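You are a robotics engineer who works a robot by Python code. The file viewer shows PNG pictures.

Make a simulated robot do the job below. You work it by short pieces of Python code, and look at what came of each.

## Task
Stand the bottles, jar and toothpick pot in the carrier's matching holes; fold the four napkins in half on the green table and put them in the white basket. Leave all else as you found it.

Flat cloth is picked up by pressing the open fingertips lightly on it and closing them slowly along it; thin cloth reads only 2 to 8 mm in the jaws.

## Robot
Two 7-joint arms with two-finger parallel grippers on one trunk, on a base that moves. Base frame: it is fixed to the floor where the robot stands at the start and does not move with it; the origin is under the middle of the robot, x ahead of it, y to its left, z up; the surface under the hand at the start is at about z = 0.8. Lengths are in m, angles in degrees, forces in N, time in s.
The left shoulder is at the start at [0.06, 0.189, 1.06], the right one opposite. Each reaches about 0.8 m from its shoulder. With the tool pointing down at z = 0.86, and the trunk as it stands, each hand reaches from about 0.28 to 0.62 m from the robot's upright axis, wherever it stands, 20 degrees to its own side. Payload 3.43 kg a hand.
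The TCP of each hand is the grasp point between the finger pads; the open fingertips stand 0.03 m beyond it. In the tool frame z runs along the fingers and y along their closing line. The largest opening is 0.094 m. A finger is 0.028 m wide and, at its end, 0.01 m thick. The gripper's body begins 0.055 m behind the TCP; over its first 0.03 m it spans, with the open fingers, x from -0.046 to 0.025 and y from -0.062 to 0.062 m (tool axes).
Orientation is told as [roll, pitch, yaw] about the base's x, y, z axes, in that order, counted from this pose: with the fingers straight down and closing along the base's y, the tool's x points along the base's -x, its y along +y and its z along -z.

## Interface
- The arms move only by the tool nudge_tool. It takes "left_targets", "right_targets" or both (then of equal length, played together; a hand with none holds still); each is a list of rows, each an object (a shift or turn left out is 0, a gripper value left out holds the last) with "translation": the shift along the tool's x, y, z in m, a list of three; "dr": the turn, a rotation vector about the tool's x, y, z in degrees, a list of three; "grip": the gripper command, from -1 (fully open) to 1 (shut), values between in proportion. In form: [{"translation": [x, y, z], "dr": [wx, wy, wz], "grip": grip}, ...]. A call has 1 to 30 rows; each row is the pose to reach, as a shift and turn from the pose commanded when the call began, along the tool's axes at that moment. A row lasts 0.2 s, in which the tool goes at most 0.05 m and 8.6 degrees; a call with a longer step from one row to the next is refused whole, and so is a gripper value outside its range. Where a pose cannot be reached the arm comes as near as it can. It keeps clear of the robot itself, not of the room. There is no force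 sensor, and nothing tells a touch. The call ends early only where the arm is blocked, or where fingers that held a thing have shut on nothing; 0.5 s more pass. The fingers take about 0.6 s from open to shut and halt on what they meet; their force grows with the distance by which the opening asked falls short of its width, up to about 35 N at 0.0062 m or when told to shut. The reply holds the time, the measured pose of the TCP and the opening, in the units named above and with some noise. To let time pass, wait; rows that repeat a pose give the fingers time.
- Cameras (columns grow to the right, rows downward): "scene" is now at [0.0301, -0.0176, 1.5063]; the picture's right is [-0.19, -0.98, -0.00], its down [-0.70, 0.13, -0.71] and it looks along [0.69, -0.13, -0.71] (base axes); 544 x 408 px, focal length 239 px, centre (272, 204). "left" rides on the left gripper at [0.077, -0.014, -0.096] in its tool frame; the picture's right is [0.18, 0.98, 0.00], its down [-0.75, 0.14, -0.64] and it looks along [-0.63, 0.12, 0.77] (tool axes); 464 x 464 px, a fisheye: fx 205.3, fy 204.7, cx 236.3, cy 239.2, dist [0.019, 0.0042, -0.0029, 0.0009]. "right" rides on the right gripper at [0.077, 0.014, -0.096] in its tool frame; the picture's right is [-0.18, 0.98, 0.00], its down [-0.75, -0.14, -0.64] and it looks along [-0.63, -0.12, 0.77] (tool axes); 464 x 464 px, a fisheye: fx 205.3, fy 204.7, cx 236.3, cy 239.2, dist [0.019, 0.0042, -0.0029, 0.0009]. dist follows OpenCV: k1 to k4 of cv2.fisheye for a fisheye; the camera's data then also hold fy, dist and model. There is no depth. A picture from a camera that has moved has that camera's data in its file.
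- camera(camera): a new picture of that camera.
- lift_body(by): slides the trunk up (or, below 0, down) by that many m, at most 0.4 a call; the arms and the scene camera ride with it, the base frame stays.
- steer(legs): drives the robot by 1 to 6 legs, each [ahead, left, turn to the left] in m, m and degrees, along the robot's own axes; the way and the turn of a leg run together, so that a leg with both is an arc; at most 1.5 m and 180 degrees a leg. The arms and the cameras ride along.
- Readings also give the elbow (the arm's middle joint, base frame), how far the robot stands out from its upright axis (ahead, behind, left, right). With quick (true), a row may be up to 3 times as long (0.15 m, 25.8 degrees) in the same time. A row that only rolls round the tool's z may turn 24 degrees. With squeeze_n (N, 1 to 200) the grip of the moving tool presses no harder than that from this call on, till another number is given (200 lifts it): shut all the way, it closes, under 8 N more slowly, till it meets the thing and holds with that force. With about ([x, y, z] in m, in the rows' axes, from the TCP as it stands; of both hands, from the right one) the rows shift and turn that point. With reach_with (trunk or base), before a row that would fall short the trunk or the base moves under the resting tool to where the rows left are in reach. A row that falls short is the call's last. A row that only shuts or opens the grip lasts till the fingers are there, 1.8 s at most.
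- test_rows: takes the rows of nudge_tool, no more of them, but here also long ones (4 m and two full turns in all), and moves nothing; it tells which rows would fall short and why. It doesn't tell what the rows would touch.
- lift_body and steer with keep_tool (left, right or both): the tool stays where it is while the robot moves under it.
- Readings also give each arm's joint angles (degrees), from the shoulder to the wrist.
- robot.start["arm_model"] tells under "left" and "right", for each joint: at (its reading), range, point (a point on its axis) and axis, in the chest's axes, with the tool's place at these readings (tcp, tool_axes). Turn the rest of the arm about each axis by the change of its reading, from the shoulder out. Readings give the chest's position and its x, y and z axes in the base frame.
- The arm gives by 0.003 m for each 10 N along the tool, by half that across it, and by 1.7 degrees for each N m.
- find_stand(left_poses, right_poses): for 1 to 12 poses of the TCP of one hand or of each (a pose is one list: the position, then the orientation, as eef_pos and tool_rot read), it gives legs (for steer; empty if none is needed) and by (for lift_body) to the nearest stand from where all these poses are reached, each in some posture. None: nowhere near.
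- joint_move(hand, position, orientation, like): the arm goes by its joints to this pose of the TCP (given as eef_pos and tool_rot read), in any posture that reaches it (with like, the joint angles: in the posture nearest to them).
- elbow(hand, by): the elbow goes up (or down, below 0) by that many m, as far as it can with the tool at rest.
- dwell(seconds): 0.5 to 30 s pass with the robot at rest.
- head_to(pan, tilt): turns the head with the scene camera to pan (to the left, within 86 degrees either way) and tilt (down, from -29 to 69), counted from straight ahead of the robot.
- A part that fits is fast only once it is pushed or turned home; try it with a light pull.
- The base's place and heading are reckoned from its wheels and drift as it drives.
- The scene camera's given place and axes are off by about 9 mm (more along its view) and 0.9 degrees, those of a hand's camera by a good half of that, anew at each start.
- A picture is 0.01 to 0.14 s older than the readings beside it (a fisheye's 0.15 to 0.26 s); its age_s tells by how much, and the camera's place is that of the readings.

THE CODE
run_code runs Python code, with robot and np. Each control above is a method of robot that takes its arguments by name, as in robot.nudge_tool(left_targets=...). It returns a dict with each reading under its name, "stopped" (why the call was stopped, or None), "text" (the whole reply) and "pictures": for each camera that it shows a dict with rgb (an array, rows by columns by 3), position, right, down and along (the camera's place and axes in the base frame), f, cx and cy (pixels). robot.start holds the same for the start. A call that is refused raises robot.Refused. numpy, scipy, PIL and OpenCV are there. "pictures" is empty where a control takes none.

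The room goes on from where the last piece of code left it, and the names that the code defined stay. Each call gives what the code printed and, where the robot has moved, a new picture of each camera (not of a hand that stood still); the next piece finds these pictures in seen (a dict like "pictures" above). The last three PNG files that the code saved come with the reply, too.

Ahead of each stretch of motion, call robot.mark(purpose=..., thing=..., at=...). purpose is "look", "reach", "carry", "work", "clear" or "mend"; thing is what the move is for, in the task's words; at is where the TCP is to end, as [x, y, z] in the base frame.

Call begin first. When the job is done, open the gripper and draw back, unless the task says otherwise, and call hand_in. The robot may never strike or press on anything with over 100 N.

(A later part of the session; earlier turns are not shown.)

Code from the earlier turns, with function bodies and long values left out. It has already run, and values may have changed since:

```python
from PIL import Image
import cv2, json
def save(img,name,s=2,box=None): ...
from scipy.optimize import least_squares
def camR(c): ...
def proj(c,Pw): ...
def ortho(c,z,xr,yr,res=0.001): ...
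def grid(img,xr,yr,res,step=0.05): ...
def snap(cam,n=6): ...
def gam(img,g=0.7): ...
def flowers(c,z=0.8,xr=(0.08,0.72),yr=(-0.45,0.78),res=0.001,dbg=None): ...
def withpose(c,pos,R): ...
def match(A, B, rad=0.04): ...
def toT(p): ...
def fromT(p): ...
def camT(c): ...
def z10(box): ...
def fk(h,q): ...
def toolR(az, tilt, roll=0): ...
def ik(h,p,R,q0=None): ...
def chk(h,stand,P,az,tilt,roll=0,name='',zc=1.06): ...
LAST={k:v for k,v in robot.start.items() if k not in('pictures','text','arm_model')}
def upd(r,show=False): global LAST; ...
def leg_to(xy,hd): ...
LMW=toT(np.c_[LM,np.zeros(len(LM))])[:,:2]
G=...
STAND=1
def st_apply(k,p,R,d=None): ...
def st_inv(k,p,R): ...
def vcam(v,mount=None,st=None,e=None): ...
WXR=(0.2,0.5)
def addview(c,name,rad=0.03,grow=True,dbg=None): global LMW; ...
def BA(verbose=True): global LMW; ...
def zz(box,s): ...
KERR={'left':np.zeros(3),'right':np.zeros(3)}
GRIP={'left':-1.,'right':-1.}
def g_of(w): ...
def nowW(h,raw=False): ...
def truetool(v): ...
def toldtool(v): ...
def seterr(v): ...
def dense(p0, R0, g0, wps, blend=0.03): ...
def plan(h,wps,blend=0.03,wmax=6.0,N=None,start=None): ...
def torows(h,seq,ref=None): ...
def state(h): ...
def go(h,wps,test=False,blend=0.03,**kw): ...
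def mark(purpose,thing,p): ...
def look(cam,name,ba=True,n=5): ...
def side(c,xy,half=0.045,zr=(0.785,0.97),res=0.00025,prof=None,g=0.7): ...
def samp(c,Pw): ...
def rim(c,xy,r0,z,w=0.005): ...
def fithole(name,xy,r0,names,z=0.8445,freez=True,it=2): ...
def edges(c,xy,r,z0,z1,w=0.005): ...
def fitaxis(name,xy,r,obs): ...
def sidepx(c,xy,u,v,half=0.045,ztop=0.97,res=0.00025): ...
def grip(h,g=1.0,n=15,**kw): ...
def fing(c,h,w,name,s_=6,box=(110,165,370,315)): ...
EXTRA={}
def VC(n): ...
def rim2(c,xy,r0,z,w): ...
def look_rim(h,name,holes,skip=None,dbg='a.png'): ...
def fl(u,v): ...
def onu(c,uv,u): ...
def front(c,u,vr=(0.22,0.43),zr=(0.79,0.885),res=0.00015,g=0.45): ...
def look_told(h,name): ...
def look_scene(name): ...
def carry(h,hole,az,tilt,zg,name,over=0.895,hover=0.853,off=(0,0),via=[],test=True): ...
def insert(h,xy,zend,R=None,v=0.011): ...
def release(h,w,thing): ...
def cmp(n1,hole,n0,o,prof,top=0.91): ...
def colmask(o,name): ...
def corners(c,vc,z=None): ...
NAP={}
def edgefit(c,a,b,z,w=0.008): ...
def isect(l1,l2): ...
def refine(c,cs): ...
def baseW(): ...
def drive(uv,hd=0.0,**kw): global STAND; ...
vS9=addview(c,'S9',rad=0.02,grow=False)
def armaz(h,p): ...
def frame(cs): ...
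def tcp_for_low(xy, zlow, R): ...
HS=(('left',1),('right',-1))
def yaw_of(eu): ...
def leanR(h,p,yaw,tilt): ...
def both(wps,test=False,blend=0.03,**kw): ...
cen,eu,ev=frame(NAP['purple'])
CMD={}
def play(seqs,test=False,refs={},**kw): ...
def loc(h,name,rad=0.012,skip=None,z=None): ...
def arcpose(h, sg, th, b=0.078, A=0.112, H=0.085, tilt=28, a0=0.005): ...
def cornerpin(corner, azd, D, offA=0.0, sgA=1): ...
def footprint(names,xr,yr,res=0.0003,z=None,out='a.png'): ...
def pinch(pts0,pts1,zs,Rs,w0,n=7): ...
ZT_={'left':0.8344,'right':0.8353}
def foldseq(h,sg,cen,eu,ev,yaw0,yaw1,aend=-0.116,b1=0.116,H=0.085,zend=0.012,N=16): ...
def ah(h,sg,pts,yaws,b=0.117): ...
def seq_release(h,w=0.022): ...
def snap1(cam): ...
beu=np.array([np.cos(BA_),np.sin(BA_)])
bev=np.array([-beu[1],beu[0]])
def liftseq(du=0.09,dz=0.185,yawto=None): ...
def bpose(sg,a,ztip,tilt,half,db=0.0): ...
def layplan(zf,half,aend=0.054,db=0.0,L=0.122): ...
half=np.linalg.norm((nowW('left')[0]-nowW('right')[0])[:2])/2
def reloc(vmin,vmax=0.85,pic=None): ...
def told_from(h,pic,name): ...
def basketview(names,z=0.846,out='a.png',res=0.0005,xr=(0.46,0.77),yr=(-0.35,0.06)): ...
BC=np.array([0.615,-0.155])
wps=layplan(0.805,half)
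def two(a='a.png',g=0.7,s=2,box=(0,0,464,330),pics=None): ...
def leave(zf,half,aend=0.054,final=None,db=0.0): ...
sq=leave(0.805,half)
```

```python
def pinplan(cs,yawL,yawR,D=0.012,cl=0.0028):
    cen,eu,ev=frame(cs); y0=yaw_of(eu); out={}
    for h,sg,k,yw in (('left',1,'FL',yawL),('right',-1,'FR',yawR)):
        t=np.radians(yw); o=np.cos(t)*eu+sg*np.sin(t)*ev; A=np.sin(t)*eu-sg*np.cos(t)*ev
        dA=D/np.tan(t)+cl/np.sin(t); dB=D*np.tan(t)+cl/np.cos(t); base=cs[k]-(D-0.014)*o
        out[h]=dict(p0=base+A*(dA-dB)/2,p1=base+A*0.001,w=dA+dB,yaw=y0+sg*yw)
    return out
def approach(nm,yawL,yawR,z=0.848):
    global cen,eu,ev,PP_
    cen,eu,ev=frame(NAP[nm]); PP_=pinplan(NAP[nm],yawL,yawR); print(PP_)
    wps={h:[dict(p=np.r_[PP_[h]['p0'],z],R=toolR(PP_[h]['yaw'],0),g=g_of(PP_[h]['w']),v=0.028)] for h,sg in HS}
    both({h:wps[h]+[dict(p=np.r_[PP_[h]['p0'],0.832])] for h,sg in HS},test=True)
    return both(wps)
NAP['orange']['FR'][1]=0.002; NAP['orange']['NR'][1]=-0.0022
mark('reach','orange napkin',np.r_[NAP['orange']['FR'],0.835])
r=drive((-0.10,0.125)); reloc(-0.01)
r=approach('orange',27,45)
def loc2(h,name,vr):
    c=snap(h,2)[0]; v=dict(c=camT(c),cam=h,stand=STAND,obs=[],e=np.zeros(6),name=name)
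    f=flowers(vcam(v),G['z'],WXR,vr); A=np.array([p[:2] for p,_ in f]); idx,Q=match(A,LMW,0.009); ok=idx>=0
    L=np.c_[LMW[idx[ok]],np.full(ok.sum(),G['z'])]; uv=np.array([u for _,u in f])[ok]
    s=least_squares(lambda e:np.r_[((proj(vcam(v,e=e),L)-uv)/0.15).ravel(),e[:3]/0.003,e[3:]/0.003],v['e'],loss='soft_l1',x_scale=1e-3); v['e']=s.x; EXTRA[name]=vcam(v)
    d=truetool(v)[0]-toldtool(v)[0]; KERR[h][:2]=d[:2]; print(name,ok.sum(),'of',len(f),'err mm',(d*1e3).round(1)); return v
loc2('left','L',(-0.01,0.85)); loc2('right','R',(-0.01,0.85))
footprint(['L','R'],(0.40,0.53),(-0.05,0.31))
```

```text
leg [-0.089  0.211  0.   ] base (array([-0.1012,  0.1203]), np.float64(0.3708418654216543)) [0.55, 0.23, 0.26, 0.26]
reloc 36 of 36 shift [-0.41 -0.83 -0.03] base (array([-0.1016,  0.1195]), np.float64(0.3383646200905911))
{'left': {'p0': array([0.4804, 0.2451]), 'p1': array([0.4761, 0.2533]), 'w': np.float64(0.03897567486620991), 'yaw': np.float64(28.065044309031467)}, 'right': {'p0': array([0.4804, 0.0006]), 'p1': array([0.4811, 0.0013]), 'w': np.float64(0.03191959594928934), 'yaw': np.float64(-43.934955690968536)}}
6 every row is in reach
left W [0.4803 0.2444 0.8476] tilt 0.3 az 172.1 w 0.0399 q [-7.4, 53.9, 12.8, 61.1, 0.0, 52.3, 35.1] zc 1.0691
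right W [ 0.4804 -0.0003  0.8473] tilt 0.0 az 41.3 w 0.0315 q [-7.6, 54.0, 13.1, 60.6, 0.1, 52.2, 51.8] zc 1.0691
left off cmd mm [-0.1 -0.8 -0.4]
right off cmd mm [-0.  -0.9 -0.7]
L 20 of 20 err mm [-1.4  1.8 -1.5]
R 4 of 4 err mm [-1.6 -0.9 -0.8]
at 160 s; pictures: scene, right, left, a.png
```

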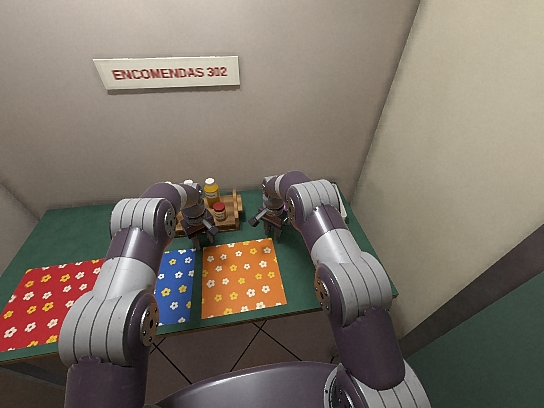

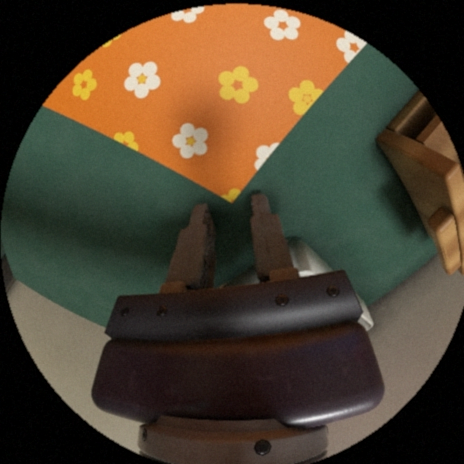

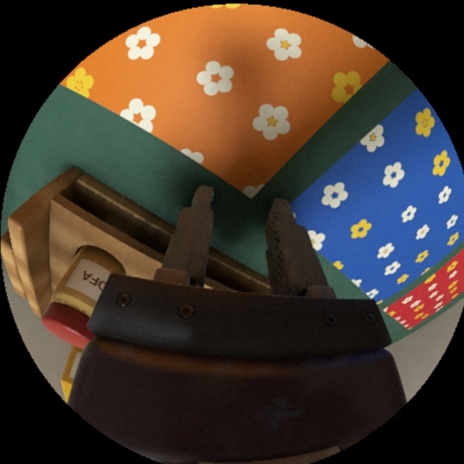

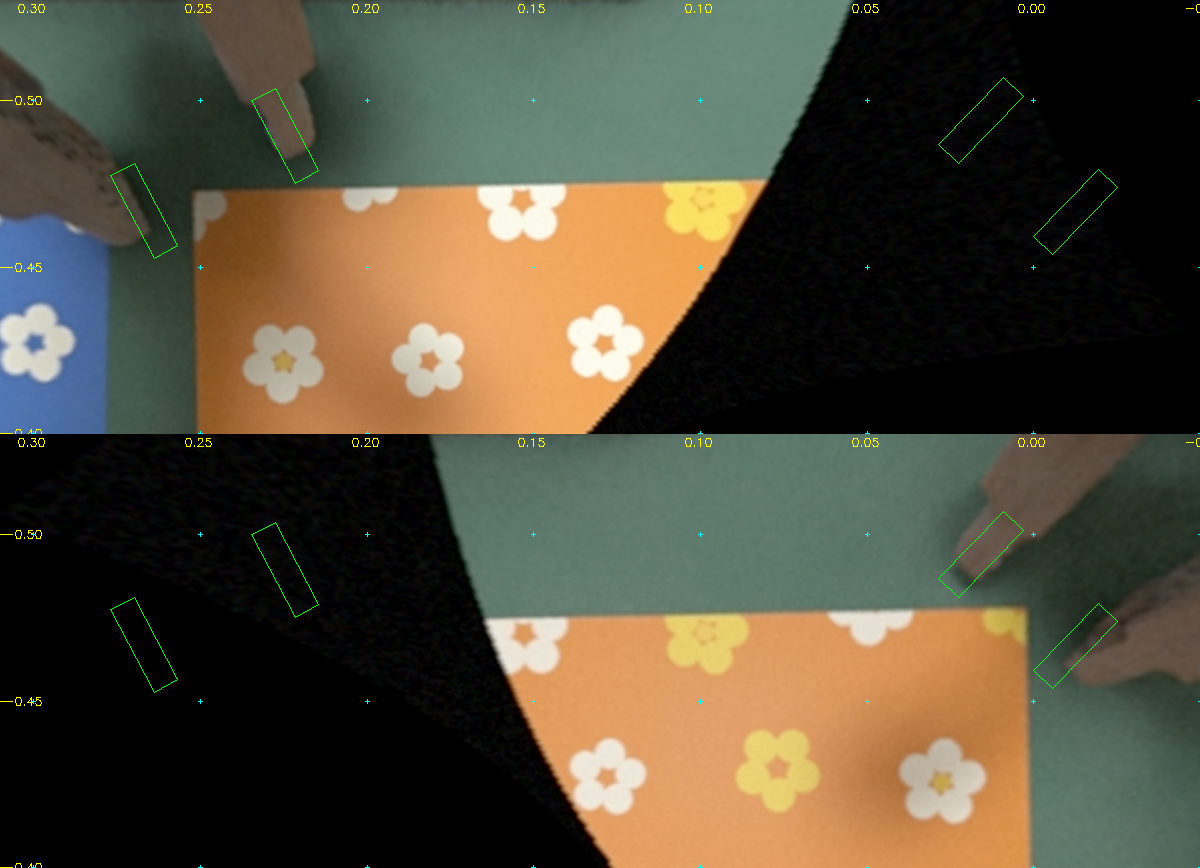

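```python
def meas_corner(n,cs,k):
    c=VC(n); cen,eu,ev=frame(cs); sg=1 if k=='FL' else -1; p=cs[k]
    l1=edgefit(c,p-sg*ev*0.004,p-sg*ev*0.09,G['z'],0.006); l2=edgefit(c,p-eu*0.004,p-eu*0.09,G['z'],0.006); return isect(l1,l2)
def setdown_pinch(nm,yawL,yawR,press=0.0018):
    global PP_
    cs=dict(NAP[nm]); m={'FL':meas_corner('L',cs,'FL'),'FR':meas_corner('R',cs,'FR')}; print('corners',m,[((m[k]-cs[k])*1e3).round(1) for k in m])
    assert all(np.linalg.norm(m[k]-cs[k])<0.005 for k in m)
    cs.update(m); PP_=pinplan(cs,yawL,yawR); sq={}
    for h,sg in HS:
        q=PP_[h]; R=toolR(q['yaw'],0); z=ZT_[h]-press; w=q['w']
        s=[(np.r_[q['p0'],zz_],R,GRIP[h]) for zz_ in (0.843,0.837,z+0.001,z)]
        s+=[(np.r_[q['p0']+(q['p1']-q['p0'])*k/6,z],R,g_of(w*(1-k/6))) for k in range(1,7)]; s.append(s[-1]); sq[h]=s
    return play(sq,squeeze_n=200)
r=setdown_pinch('orange',27,45)
two(s=3,box=(90,80,390,300))
```

```text
corners {'FL': array([0.4727, 0.2522]), 'FR': array([0.478 , 0.0024])} [array([-1.1, -1.1]), array([-1. ,  0.4])]
left W [0.4766 0.2502 0.8343] tilt 0.4 az -24.3 w 0.0 q [-6.8, 54.4, 14.0, 61.7, 0.1, 49.5, 34.5] zc 1.0691
right W [0.4793 0.0008 0.8355] tilt 0.3 az -96.3 w 0.0018 q [-7.7, 55.4, 13.5, 59.9, -0.4, 51.3, 51.9] zc 1.0691
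left off cmd mm [ 1.6 -2.   1.7]
right off cmd mm [-0.8 -0.9  2. ]
at 163 s; pictures: scene, right, left, a.png
```

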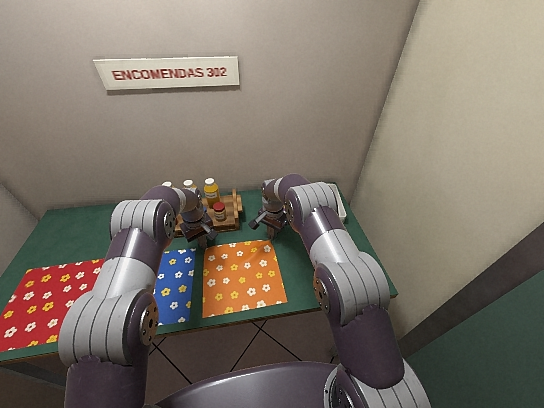

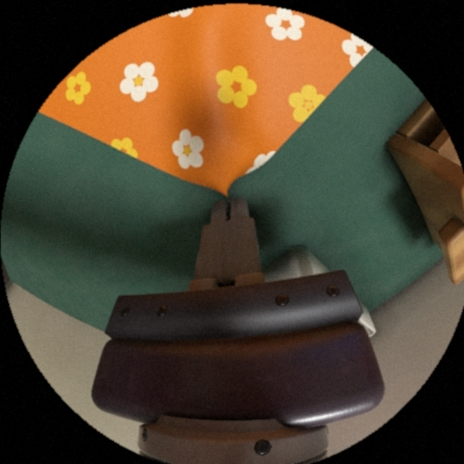

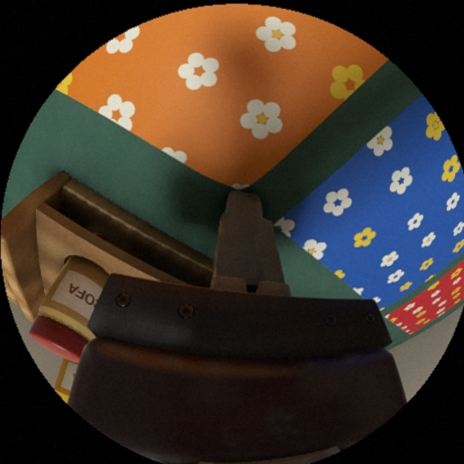

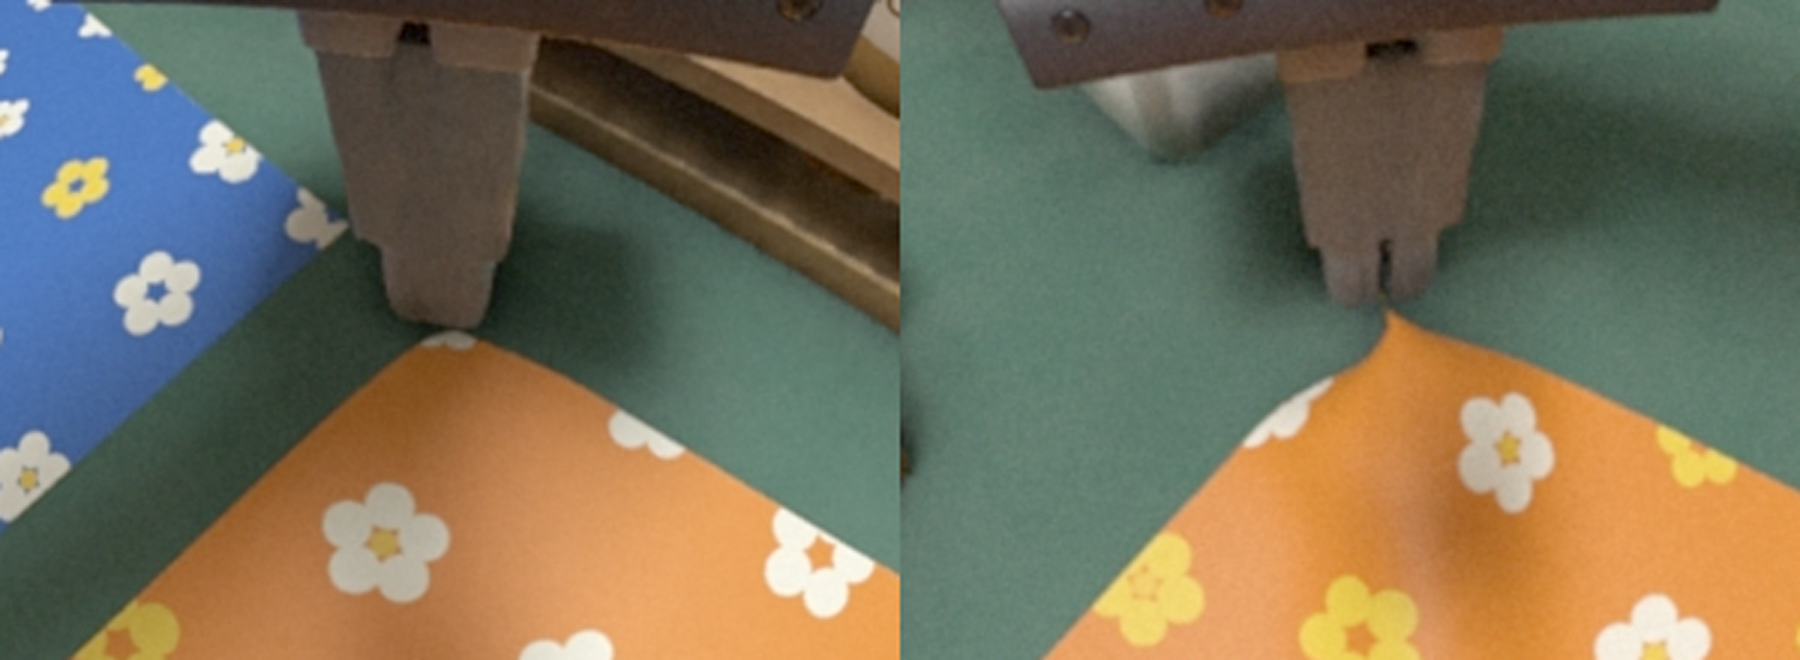

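```python
told_from('left',snap(('left'),2)[0],'L'); told_from('right',snap('right',2)[0],'R')
footprint(['L','R'],(0.40,0.53),(-0.05,0.31))
```

```text
at 163 s; pictures: a.png
```

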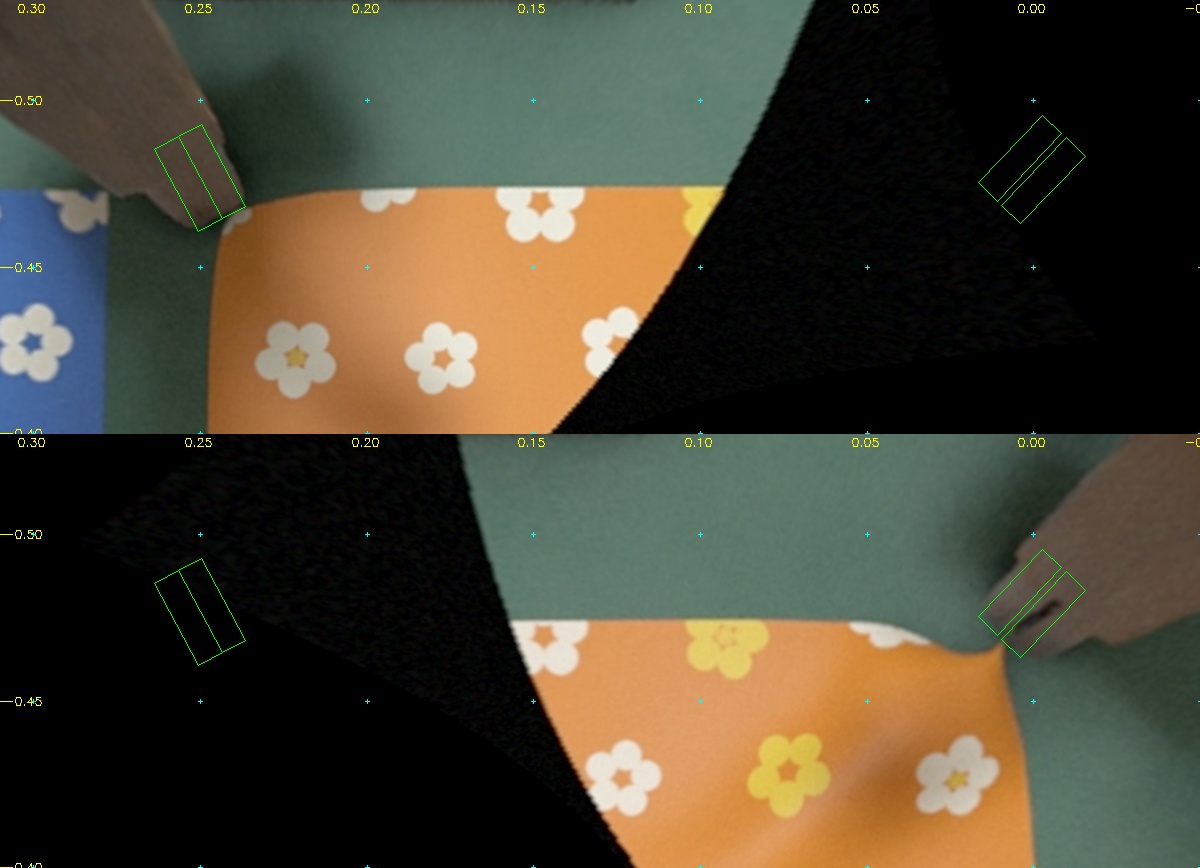

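```python
def pinone(corner,sg,eu,ev,yw,D,cl=0.0028,slack=0.8):
    t=np.radians(yw); o=np.cos(t)*eu+sg*np.sin(t)*ev; A=np.sin(t)*eu-sg*np.cos(t)*ev
    dA=D/np.tan(t)+cl/np.sin(t); dB=D*np.tan(t)+cl/np.cos(t); p0=corner-(D-0.014)*o+A*(dA-dB)/2; w=dA+dB
    return dict(p0=p0,p1=p0-sg*ev*slack*w/2*np.cos(t),w=w,yaw=yaw_of(eu)+sg*yw)
q=pinone(np.array([0.473,0.2472]),1,np.array([1,0.]),np.array([0,1.]),43,0.025); print(q)
R=toolR(q['yaw'],0); z=ZT_['left']-0.0018; p,R0=CMD['left']
s=[(np.r_[p[:2],0.839],R0,1.0),(np.r_[(p[:2]+q['p0'])/2,0.845],toolR(35.5,0),g_of(0.03)),(np.r_[q['p0'],0.846],R,g_of(q['w'])),(np.r_[q['p0'],0.843],R,g_of(q['w']))]
s+=[(np.r_[q['p0'],zz_],R,g_of(q['w'])) for zz_ in (0.838,z+0.001,z)]
s+=[(np.r_[q['p0']+(q['p1']-q['p0'])*k/8,z],R,g_of(q['w']*(1-k/8))) for k in range(1,9)]; s.append(s[-1])
mark('mend','orange napkin',s[-1][0])
r=play({'left':s},refs=dict(CMD))
two(s=3,box=(90,80,390,300)); print(LAST['right_width'])
```

```text
{'p0': array([0.4662, 0.2383]), 'p1': array([0.4662, 0.2213]), 'w': np.float64(0.05805619351492563), 'yaw': np.float64(43.0)}
left W [0.4669 0.2219 0.8342] tilt 0.4 az 53.0 w 0.0018 q [-10.3, 53.3, 14.7, 62.9, -0.5, 48.9, 53.4] zc 1.0693
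left off cmd mm [0.6 0.6 1.6]
0.0018
at 166 s; pictures: scene, left, a.png
```

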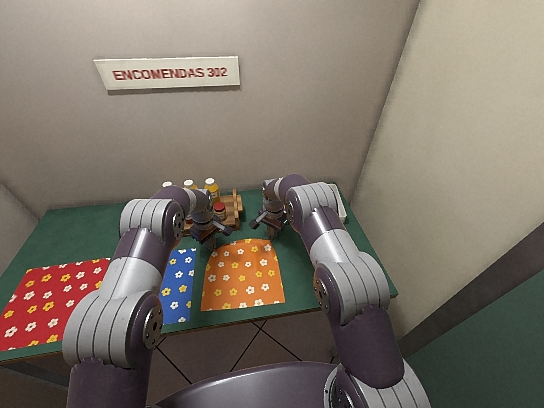

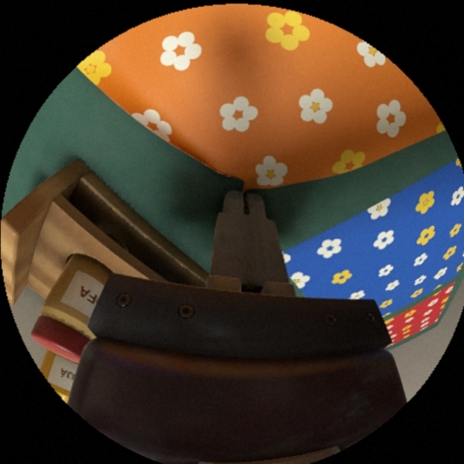

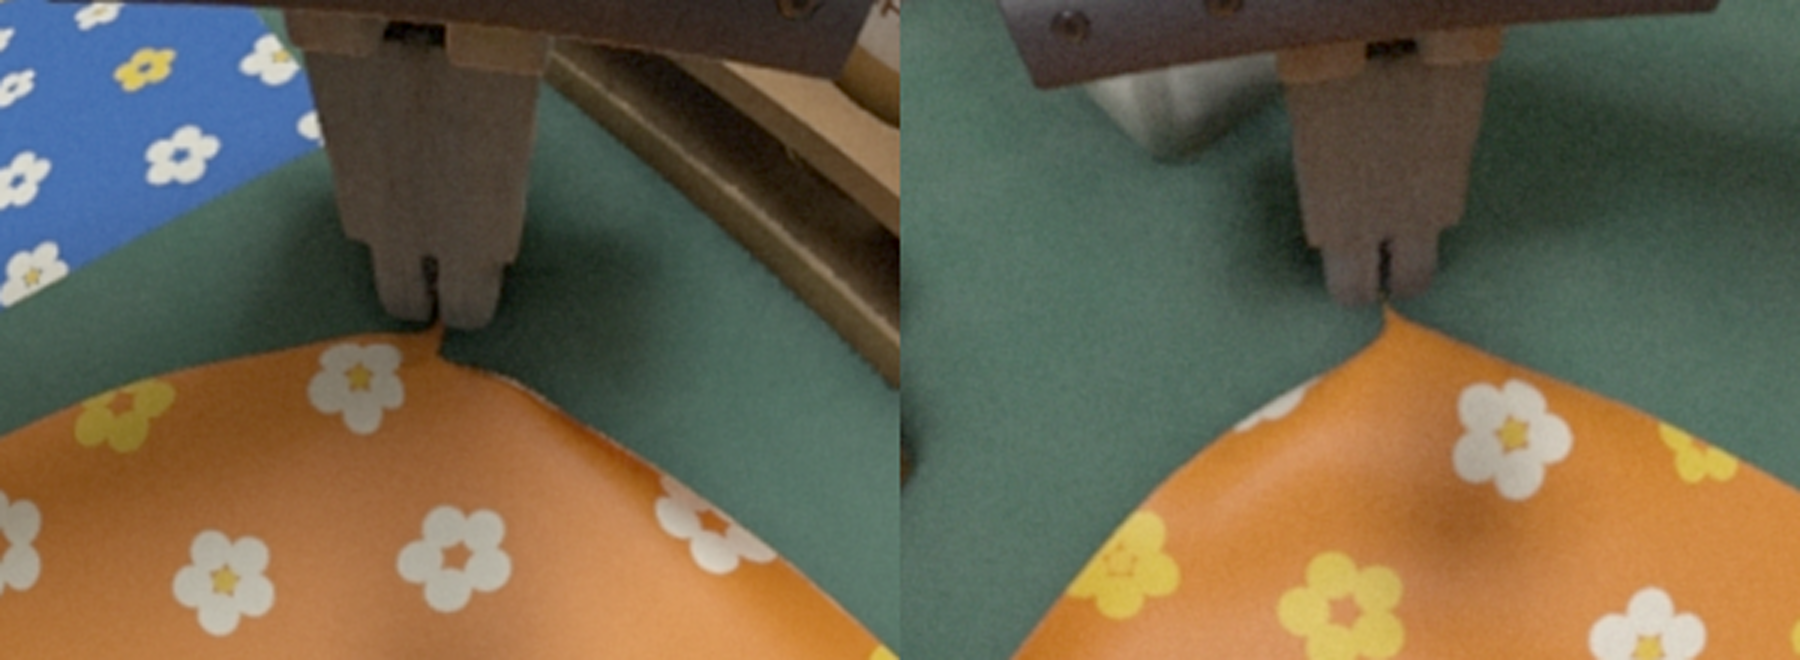

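```python
reloc(0.275,pic=snap('scene',2)[0]); told_from('left',snap1('left'),'L'); told_from('right',snap1('right'),'R')
footprint(['S'],(0.19,0.53),(-0.05,0.31),res=0.0004)
```

```text
reloc 21 of 21 shift [-0.76  0.51  0.02] base (array([-0.1024,  0.1201]), np.float64(0.35419490058500824))
at 166 s; pictures: a.png
```

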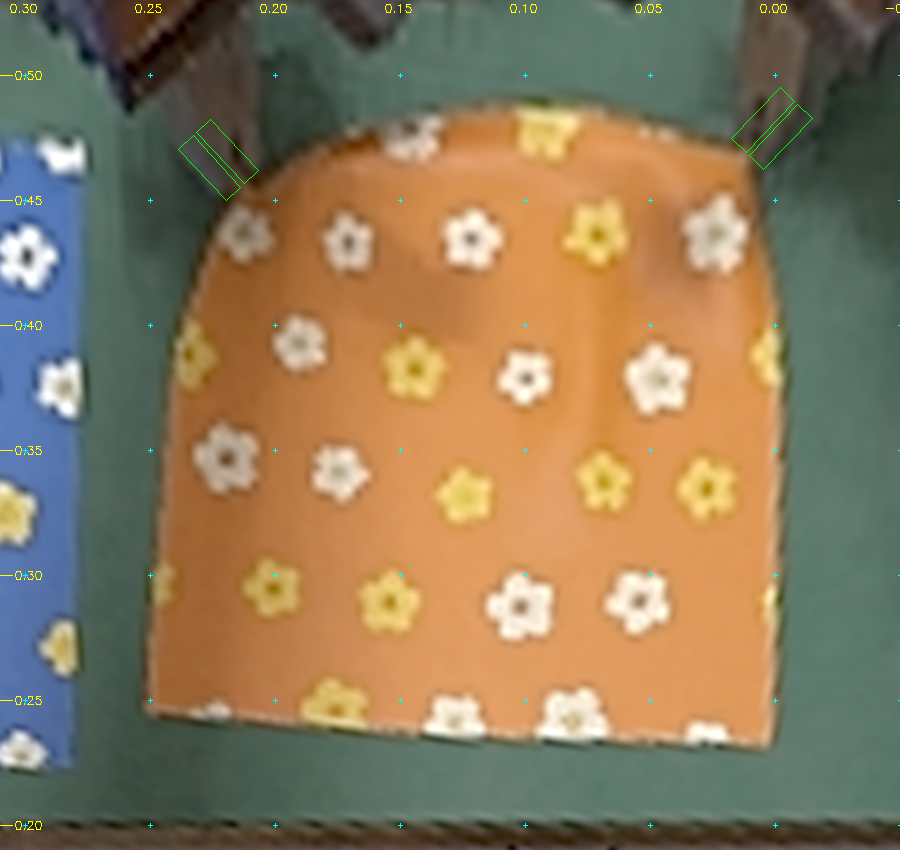

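```python
def nearframe(NL,NR):
    NL,NR=np.array(NL),np.array(NR); ev=(NL-NR)/np.linalg.norm(NL-NR); eu=np.array([ev[1],-ev[0]]); return (NL+NR)/2+0.125*eu,eu,ev
FP=np.array([(1.0,0.05),(0.985,0.17),(0.90,0.40),(0.72,0.64),(0.47,0.80),(0.18,0.82),(-0.10,0.71),(-0.36,0.55),(-0.59,0.37),(-0.78,0.22),(-0.91,0.125),(-0.97,0.085)])
def foldseq(h,sg,L,b1,yaw0,yaw1,tilt=22):
    p0=CMD[h][0]; a0=(p0[:2]-cen)@eu; b0=abs((p0[:2]-cen)@ev); s=[]; N=len(FP)
    for i,(a,z) in enumerate(FP):
        t=(i+1)/N; aa=a*a0 if a>0 else a*L; b=b0+(b1-b0)*min(1,max(0,t-0.1)/0.5); xy=cen+aa*eu+sg*b*ev
        R=leanR(h,xy,yaw0+(yaw1-yaw0)*t,tilt*t); tip=np.r_[xy,ZT_[h]-0.03+z*0.108]
        s.append((tip-R[:,2]*0.03,R,1.0))
    return s
cen,eu,ev=nearframe((0.2445,0.251),(0.2315,0.002)); y0=yaw_of(eu); print(cen,y0)
sq={'left':foldseq('left',1,0.102,0.108,43,y0+80),'right':foldseq('right',-1,0.111,0.120,-44,y0-80)}
def tested(sq,refs):
    t=robot.test_rows(**{h+'_targets':torows(h,s,refs.get(h)) for h,s in sq.items()})['text']; print(t); return 'every row is in reach' in t
if tested(sq,CMD):
    mark('work','orange napkin',sq['right'][-1][0]); r=play(sq,refs=dict(CMD))
    pics={h:snap1(h) for h,_ in HS}; told_from('left',pics['left'],'L'); told_from('right',pics['right'],'R')
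    footprint(['L','R'],(0.19,0.40),(-0.05,0.31),res=0.0004); two('b.png',pics=pics)
```

```text
[0.3628 0.12  ] -2.9886324552294523
every row is in reach
left W [0.2582 0.2366 0.8405] tilt 22.0 az -13.6 w 0.0018 q [-14.3, 10.2, 41.2, 123.4, 0.3, -16.9, 90.5] zc 1.0698
right W [0.238  0.0021 0.8427] tilt 21.7 az 15.5 w 0.0015 q [-13.6, 1.9, 49.9, 122.7, -2.5, -16.2, 99.1] zc 1.0698
left off cmd mm [-0.5  1.  -0.9]
right off cmd mm [-0.2 -0.8  0.4]
at 170 s; pictures: scene, right, left, a.png, b.png
```

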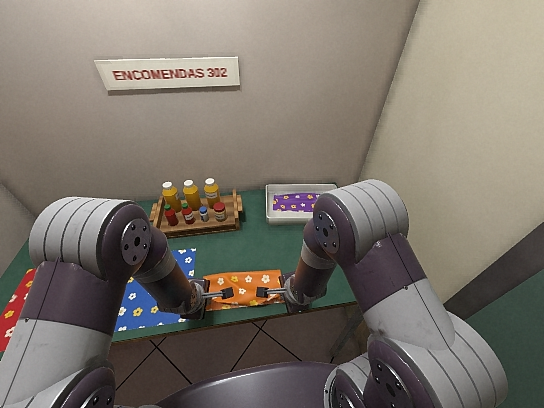

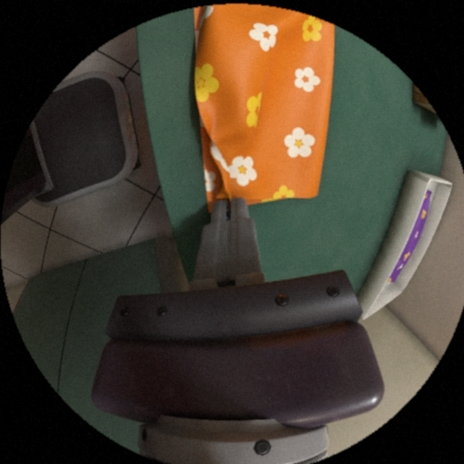

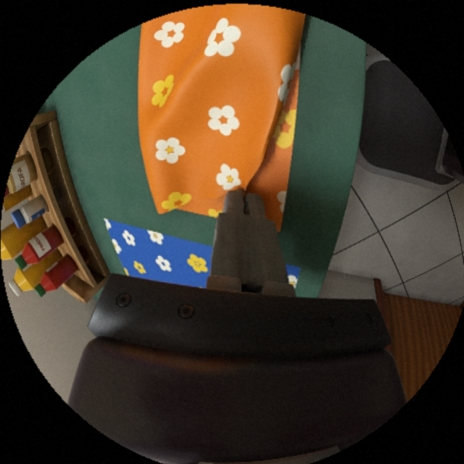

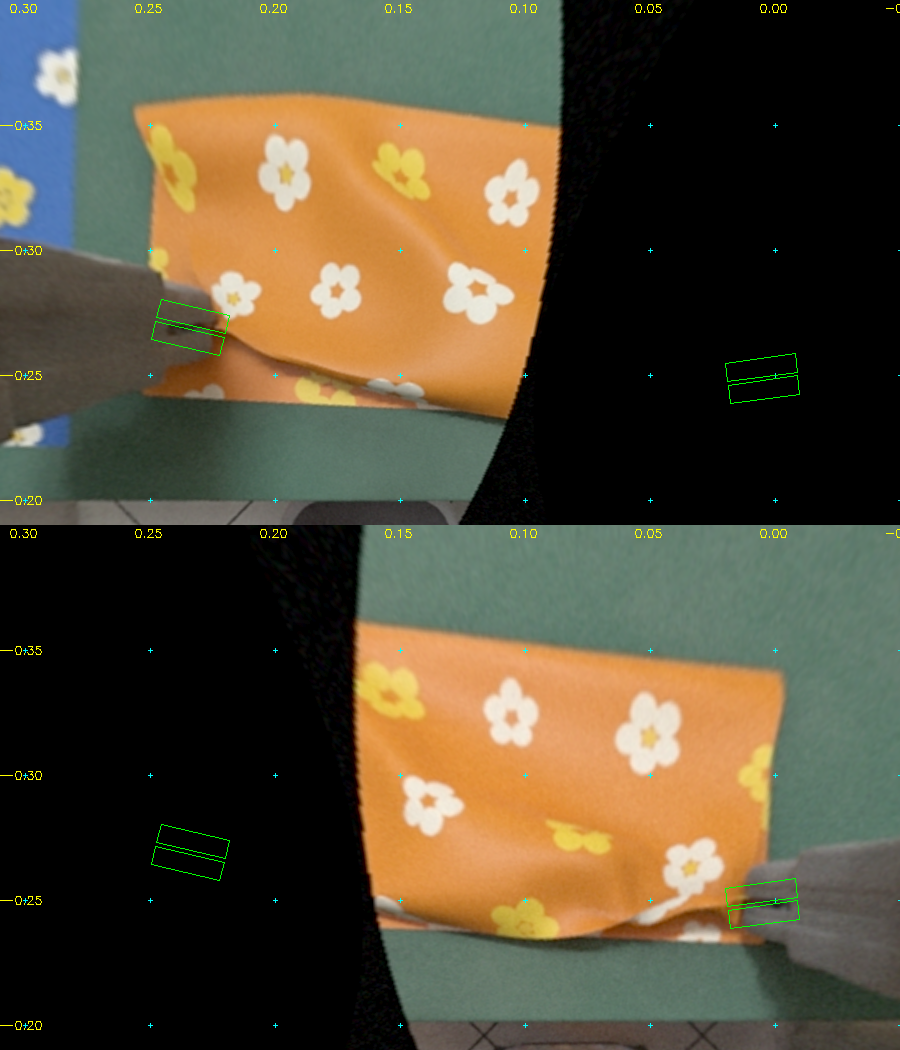

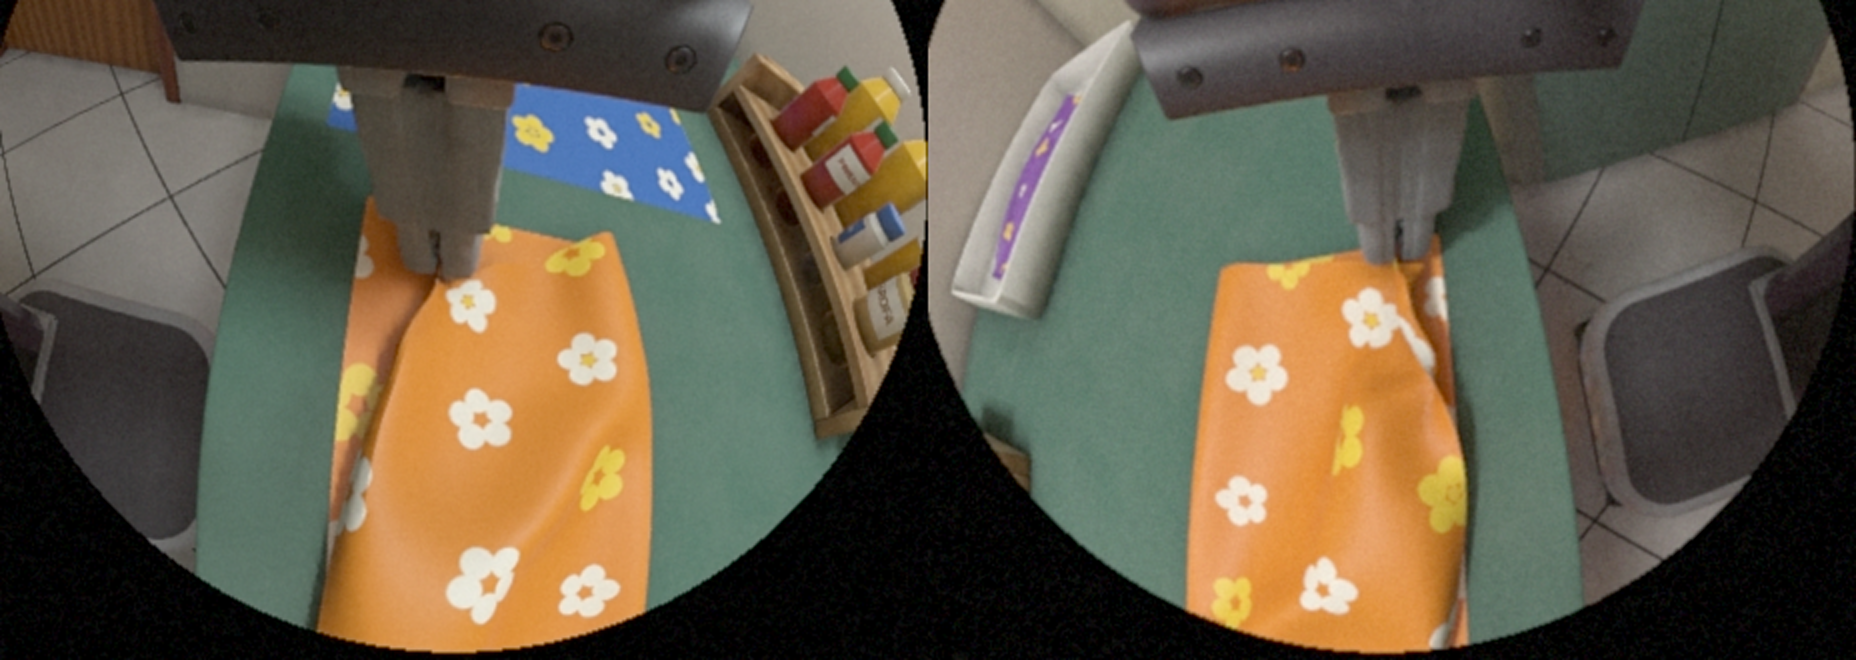

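```python
def let_go_to_crease(da={'left':-0.008,'right':-0.006},db={'left':0.006,'right':0.002}):
    sq={}; y0=yaw_of(eu)
    for h,sg in HS:
        p,R=CMD[h]; d=np.r_[da[h]*eu+sg*db[h]*ev,0]
        s=[(p+0.5*d,R,1.0),(p+d+[0,0,0.001],R,g_of(0.018)),(p+1.5*d+[0,0,0.003],R,g_of(0.018)),(p+2*d+[0,0,0.012],R,g_of(0.018)),(p+2*d+[0,0,0.028],R,g_of(0.018))]
        tg=np.r_[cen-0.014*eu+sg*0.114*ev,0.866]
        s+=plan(h,[dict(p=s[-1][0]+np.r_[0.03*eu,0.014],R=leanR(h,p,y0+sg*84,12),v=0.025,b=0.015),dict(p=tg,R=toolR(y0+sg*90,0),g=g_of(0.03),v=0.03)],N=7,start=s[-1]); sq[h]=s
    assert tested(sq,CMD)
    return play(sq,refs=dict(CMD))
mark('clear','orange napkin',np.r_[cen-0.114*ev,0.866])
r=let_go_to_crease()
def view2(xr,yr):
    pics={h:snap1(h) for h,_ in HS}; told_from('left',pics['left'],'L'); told_from('right',pics['right'],'R')
    footprint(['L','R'],xr,yr,res=0.0004); two('b.png',pics=pics)
view2((0.19,0.40),(-0.05,0.31))
```

```text
every row is in reach
left W [0.3539 0.2354 0.8654] tilt 0.5 az -14.3 w 0.0288 q [-11.1, 36.4, 8.5, 104.0, 0.1, 30.5, 97.9] zc 1.0702
right W [0.3428 0.0064 0.8664] tilt 0.2 az 119.0 w 0.0285 q [-10.8, 30.8, 16.9, 101.6, 0.3, 30.7, 103.6] zc 1.0702
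left off cmd mm [-0.9  0.9 -0.6]
right off cmd mm [-0.1 -0.4  0.4]
at 173 s; pictures: scene, right, left, a.png, b.png
```

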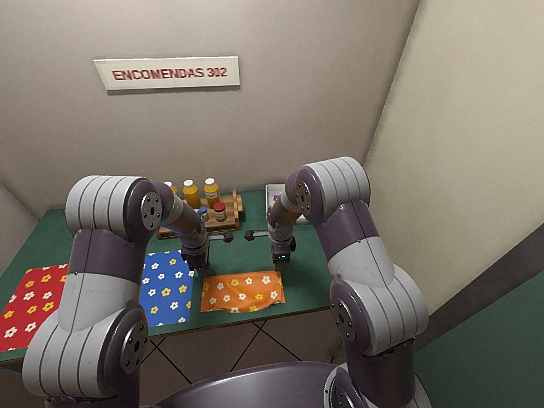

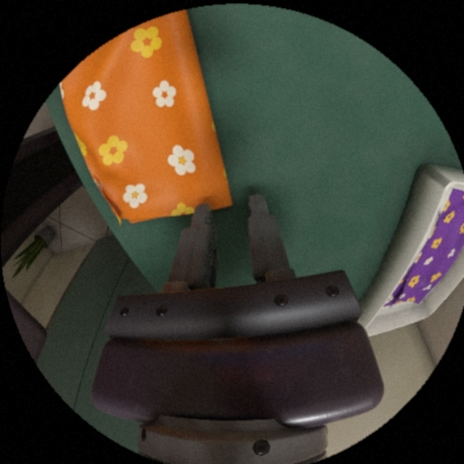

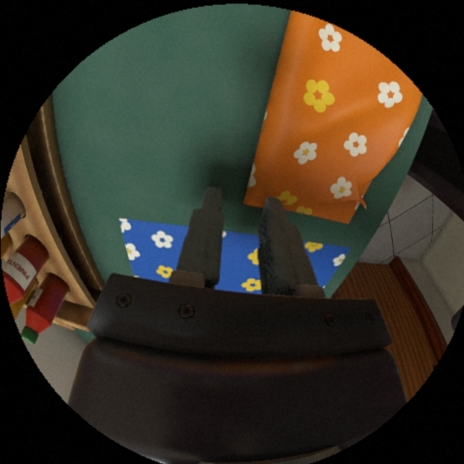

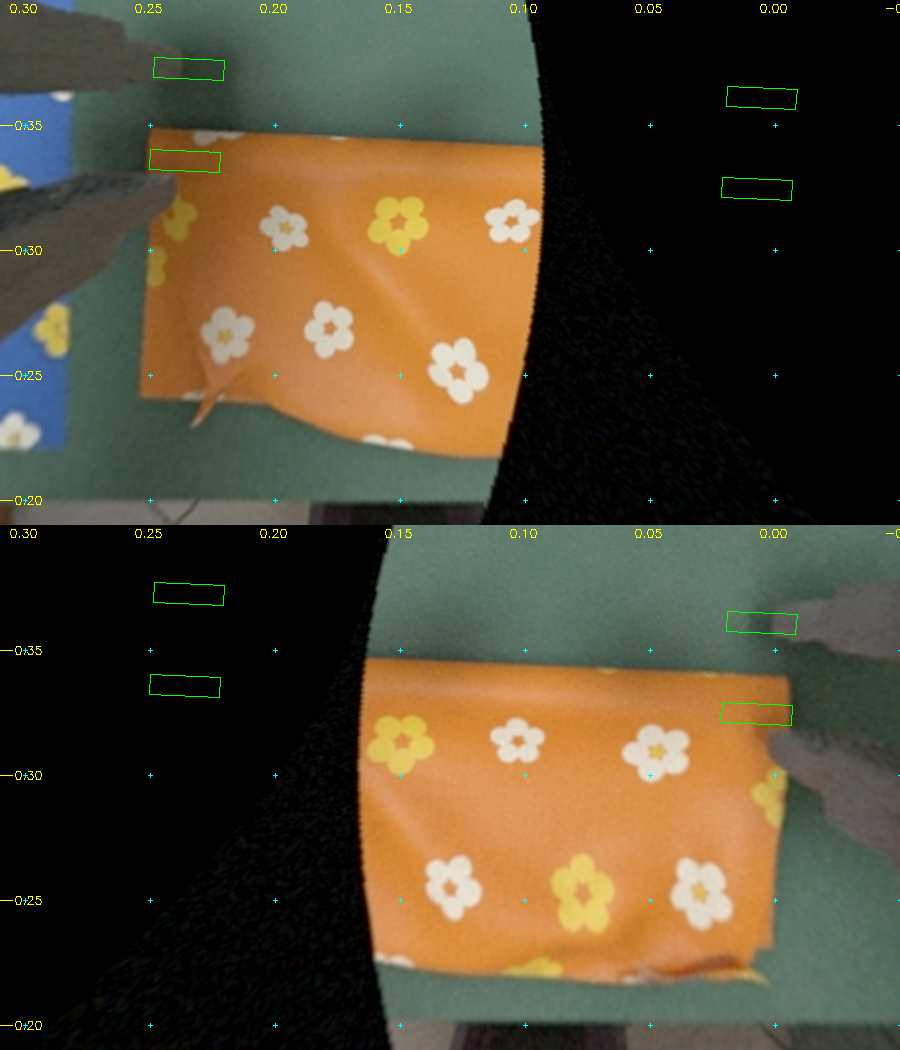

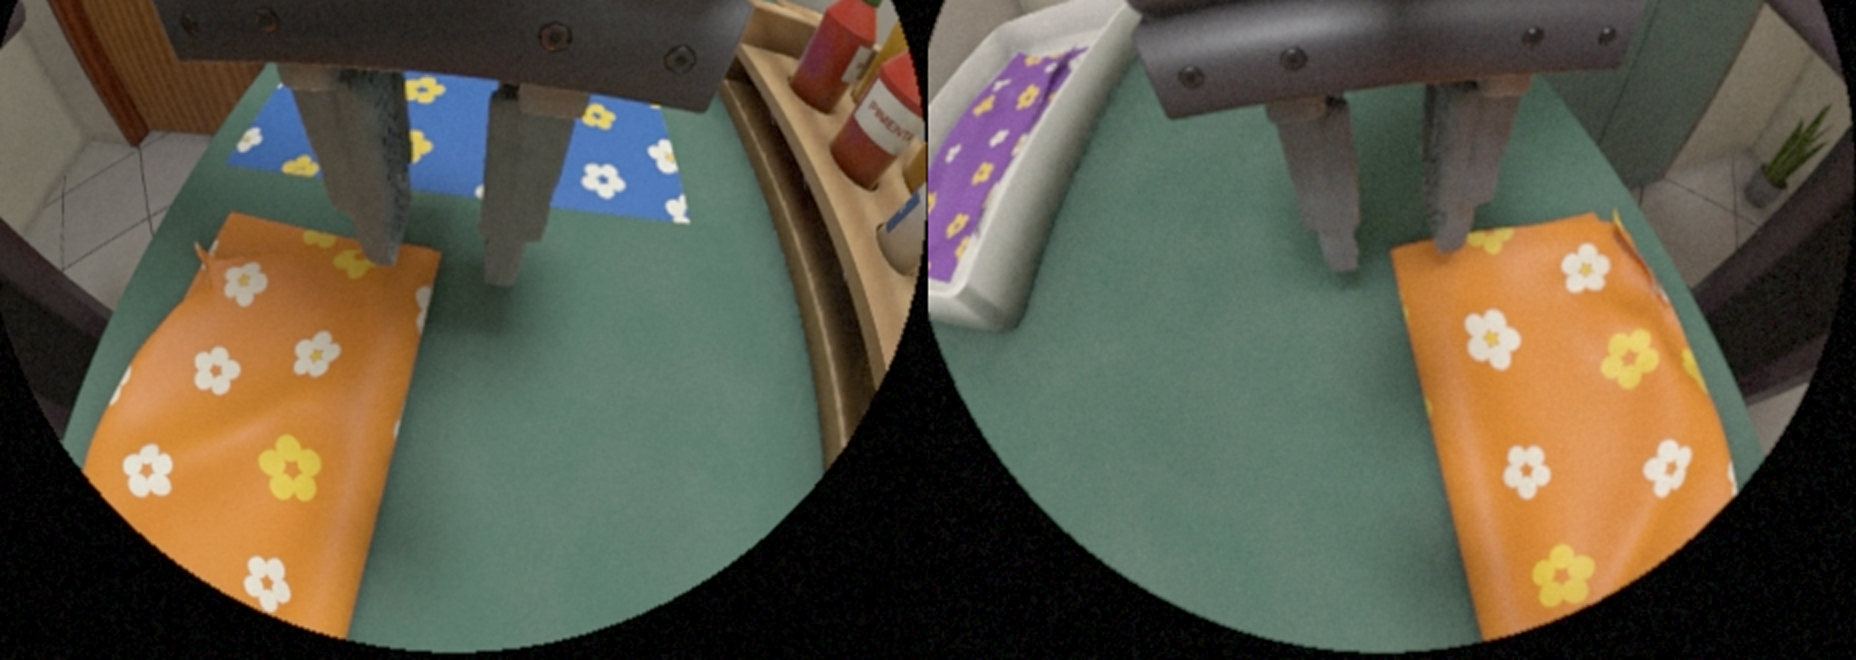

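```python
def crease_pinch(cl,cr,w=0.032,inside=0.027,end=0.009):
    cl,cr=np.array(cl),np.array(cr); v_=(cl-cr)/np.linalg.norm(cl-cr); u_=np.array([v_[1],-v_[0]]); y=yaw_of(u_); sq={}
    for (h,sg),c in zip(HS,(cl,cr)):
        p0=c-sg*0.011*v_-(inside-w/2)*u_; p1=c-sg*0.011*v_-end*u_; R=toolR(y+sg*90,0); z=ZT_[h]-0.0013
        s=plan(h,[dict(p=np.r_[p0,0.849],R=R,g=g_of(w),v=0.012)],N=3)+[(np.r_[p0,a],R,g_of(w)) for a in (0.841,0.836,z)]
        s+=[(np.r_[p0+(p1-p0)*k/5,z],R,g_of(w*(1-k/5))) for k in range(1,6)]; s.append(s[-1]); sq[h]=s
    return play(sq,squeeze_n=200)
mark('reach','folded orange napkin',[0.33,0.007,0.835])
r=crease_pinch((0.349,0.251),(0.3395,-0.004))
two(s=3,box=(90,80,390,300))
```

```text
left W [0.3391 0.2401 0.8344] tilt 0.1 az -67.2 w 0.0018 q [-10.8, 38.2, 11.4, 105.4, 0.1, 24.8, 98.0] zc 1.0699
right W [0.3304 0.0079 0.8354] tilt 0.2 az -127.0 w 0.0 q [-11.6, 33.1, 19.7, 102.3, -0.2, 25.2, 103.9] zc 1.0699
left off cmd mm [-0.5 -0.2  1.3]
right off cmd mm [-0.5  0.6  1.4]
at 182 s; pictures: scene, right, left, a.png
```

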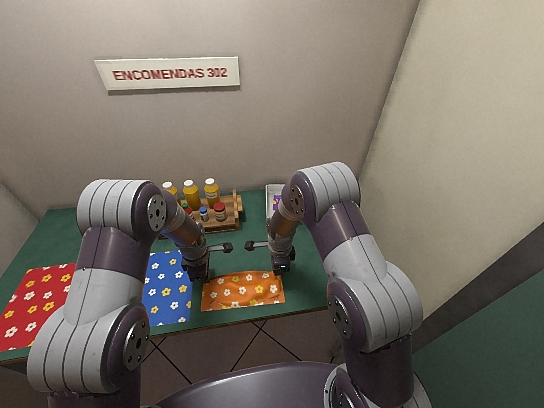

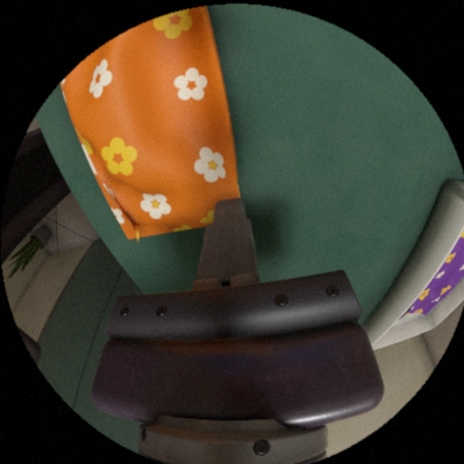

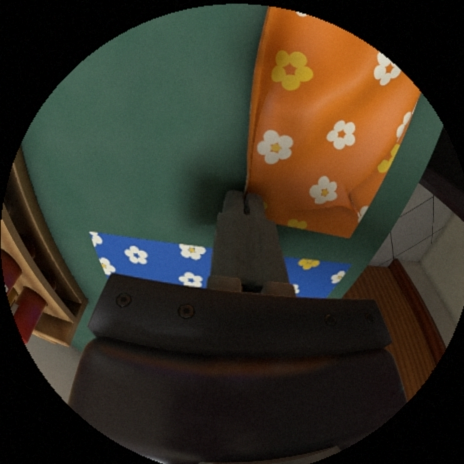

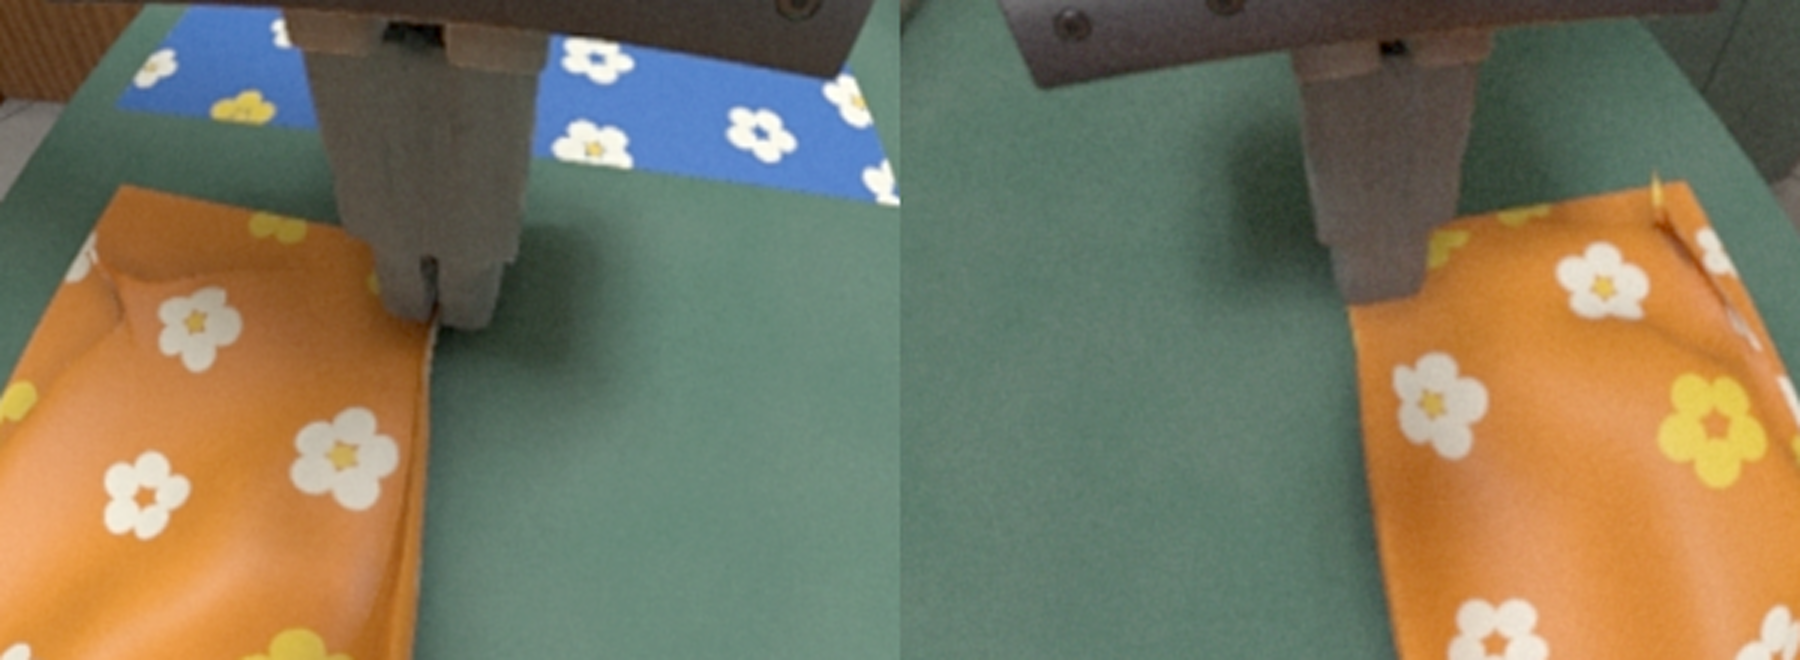

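```python
told_from('right',snap1('right'),'R'); reloc(0.275)
footprint(['R','S'],(0.19,0.40),(-0.05,0.31),res=0.0004)
```

```text
reloc 19 of 19 shift [ 0.03  0.15 -0.  ] base (array([-0.1023,  0.1202]), np.float64(0.2523773759170021))
at 182 s; pictures: a.png
```

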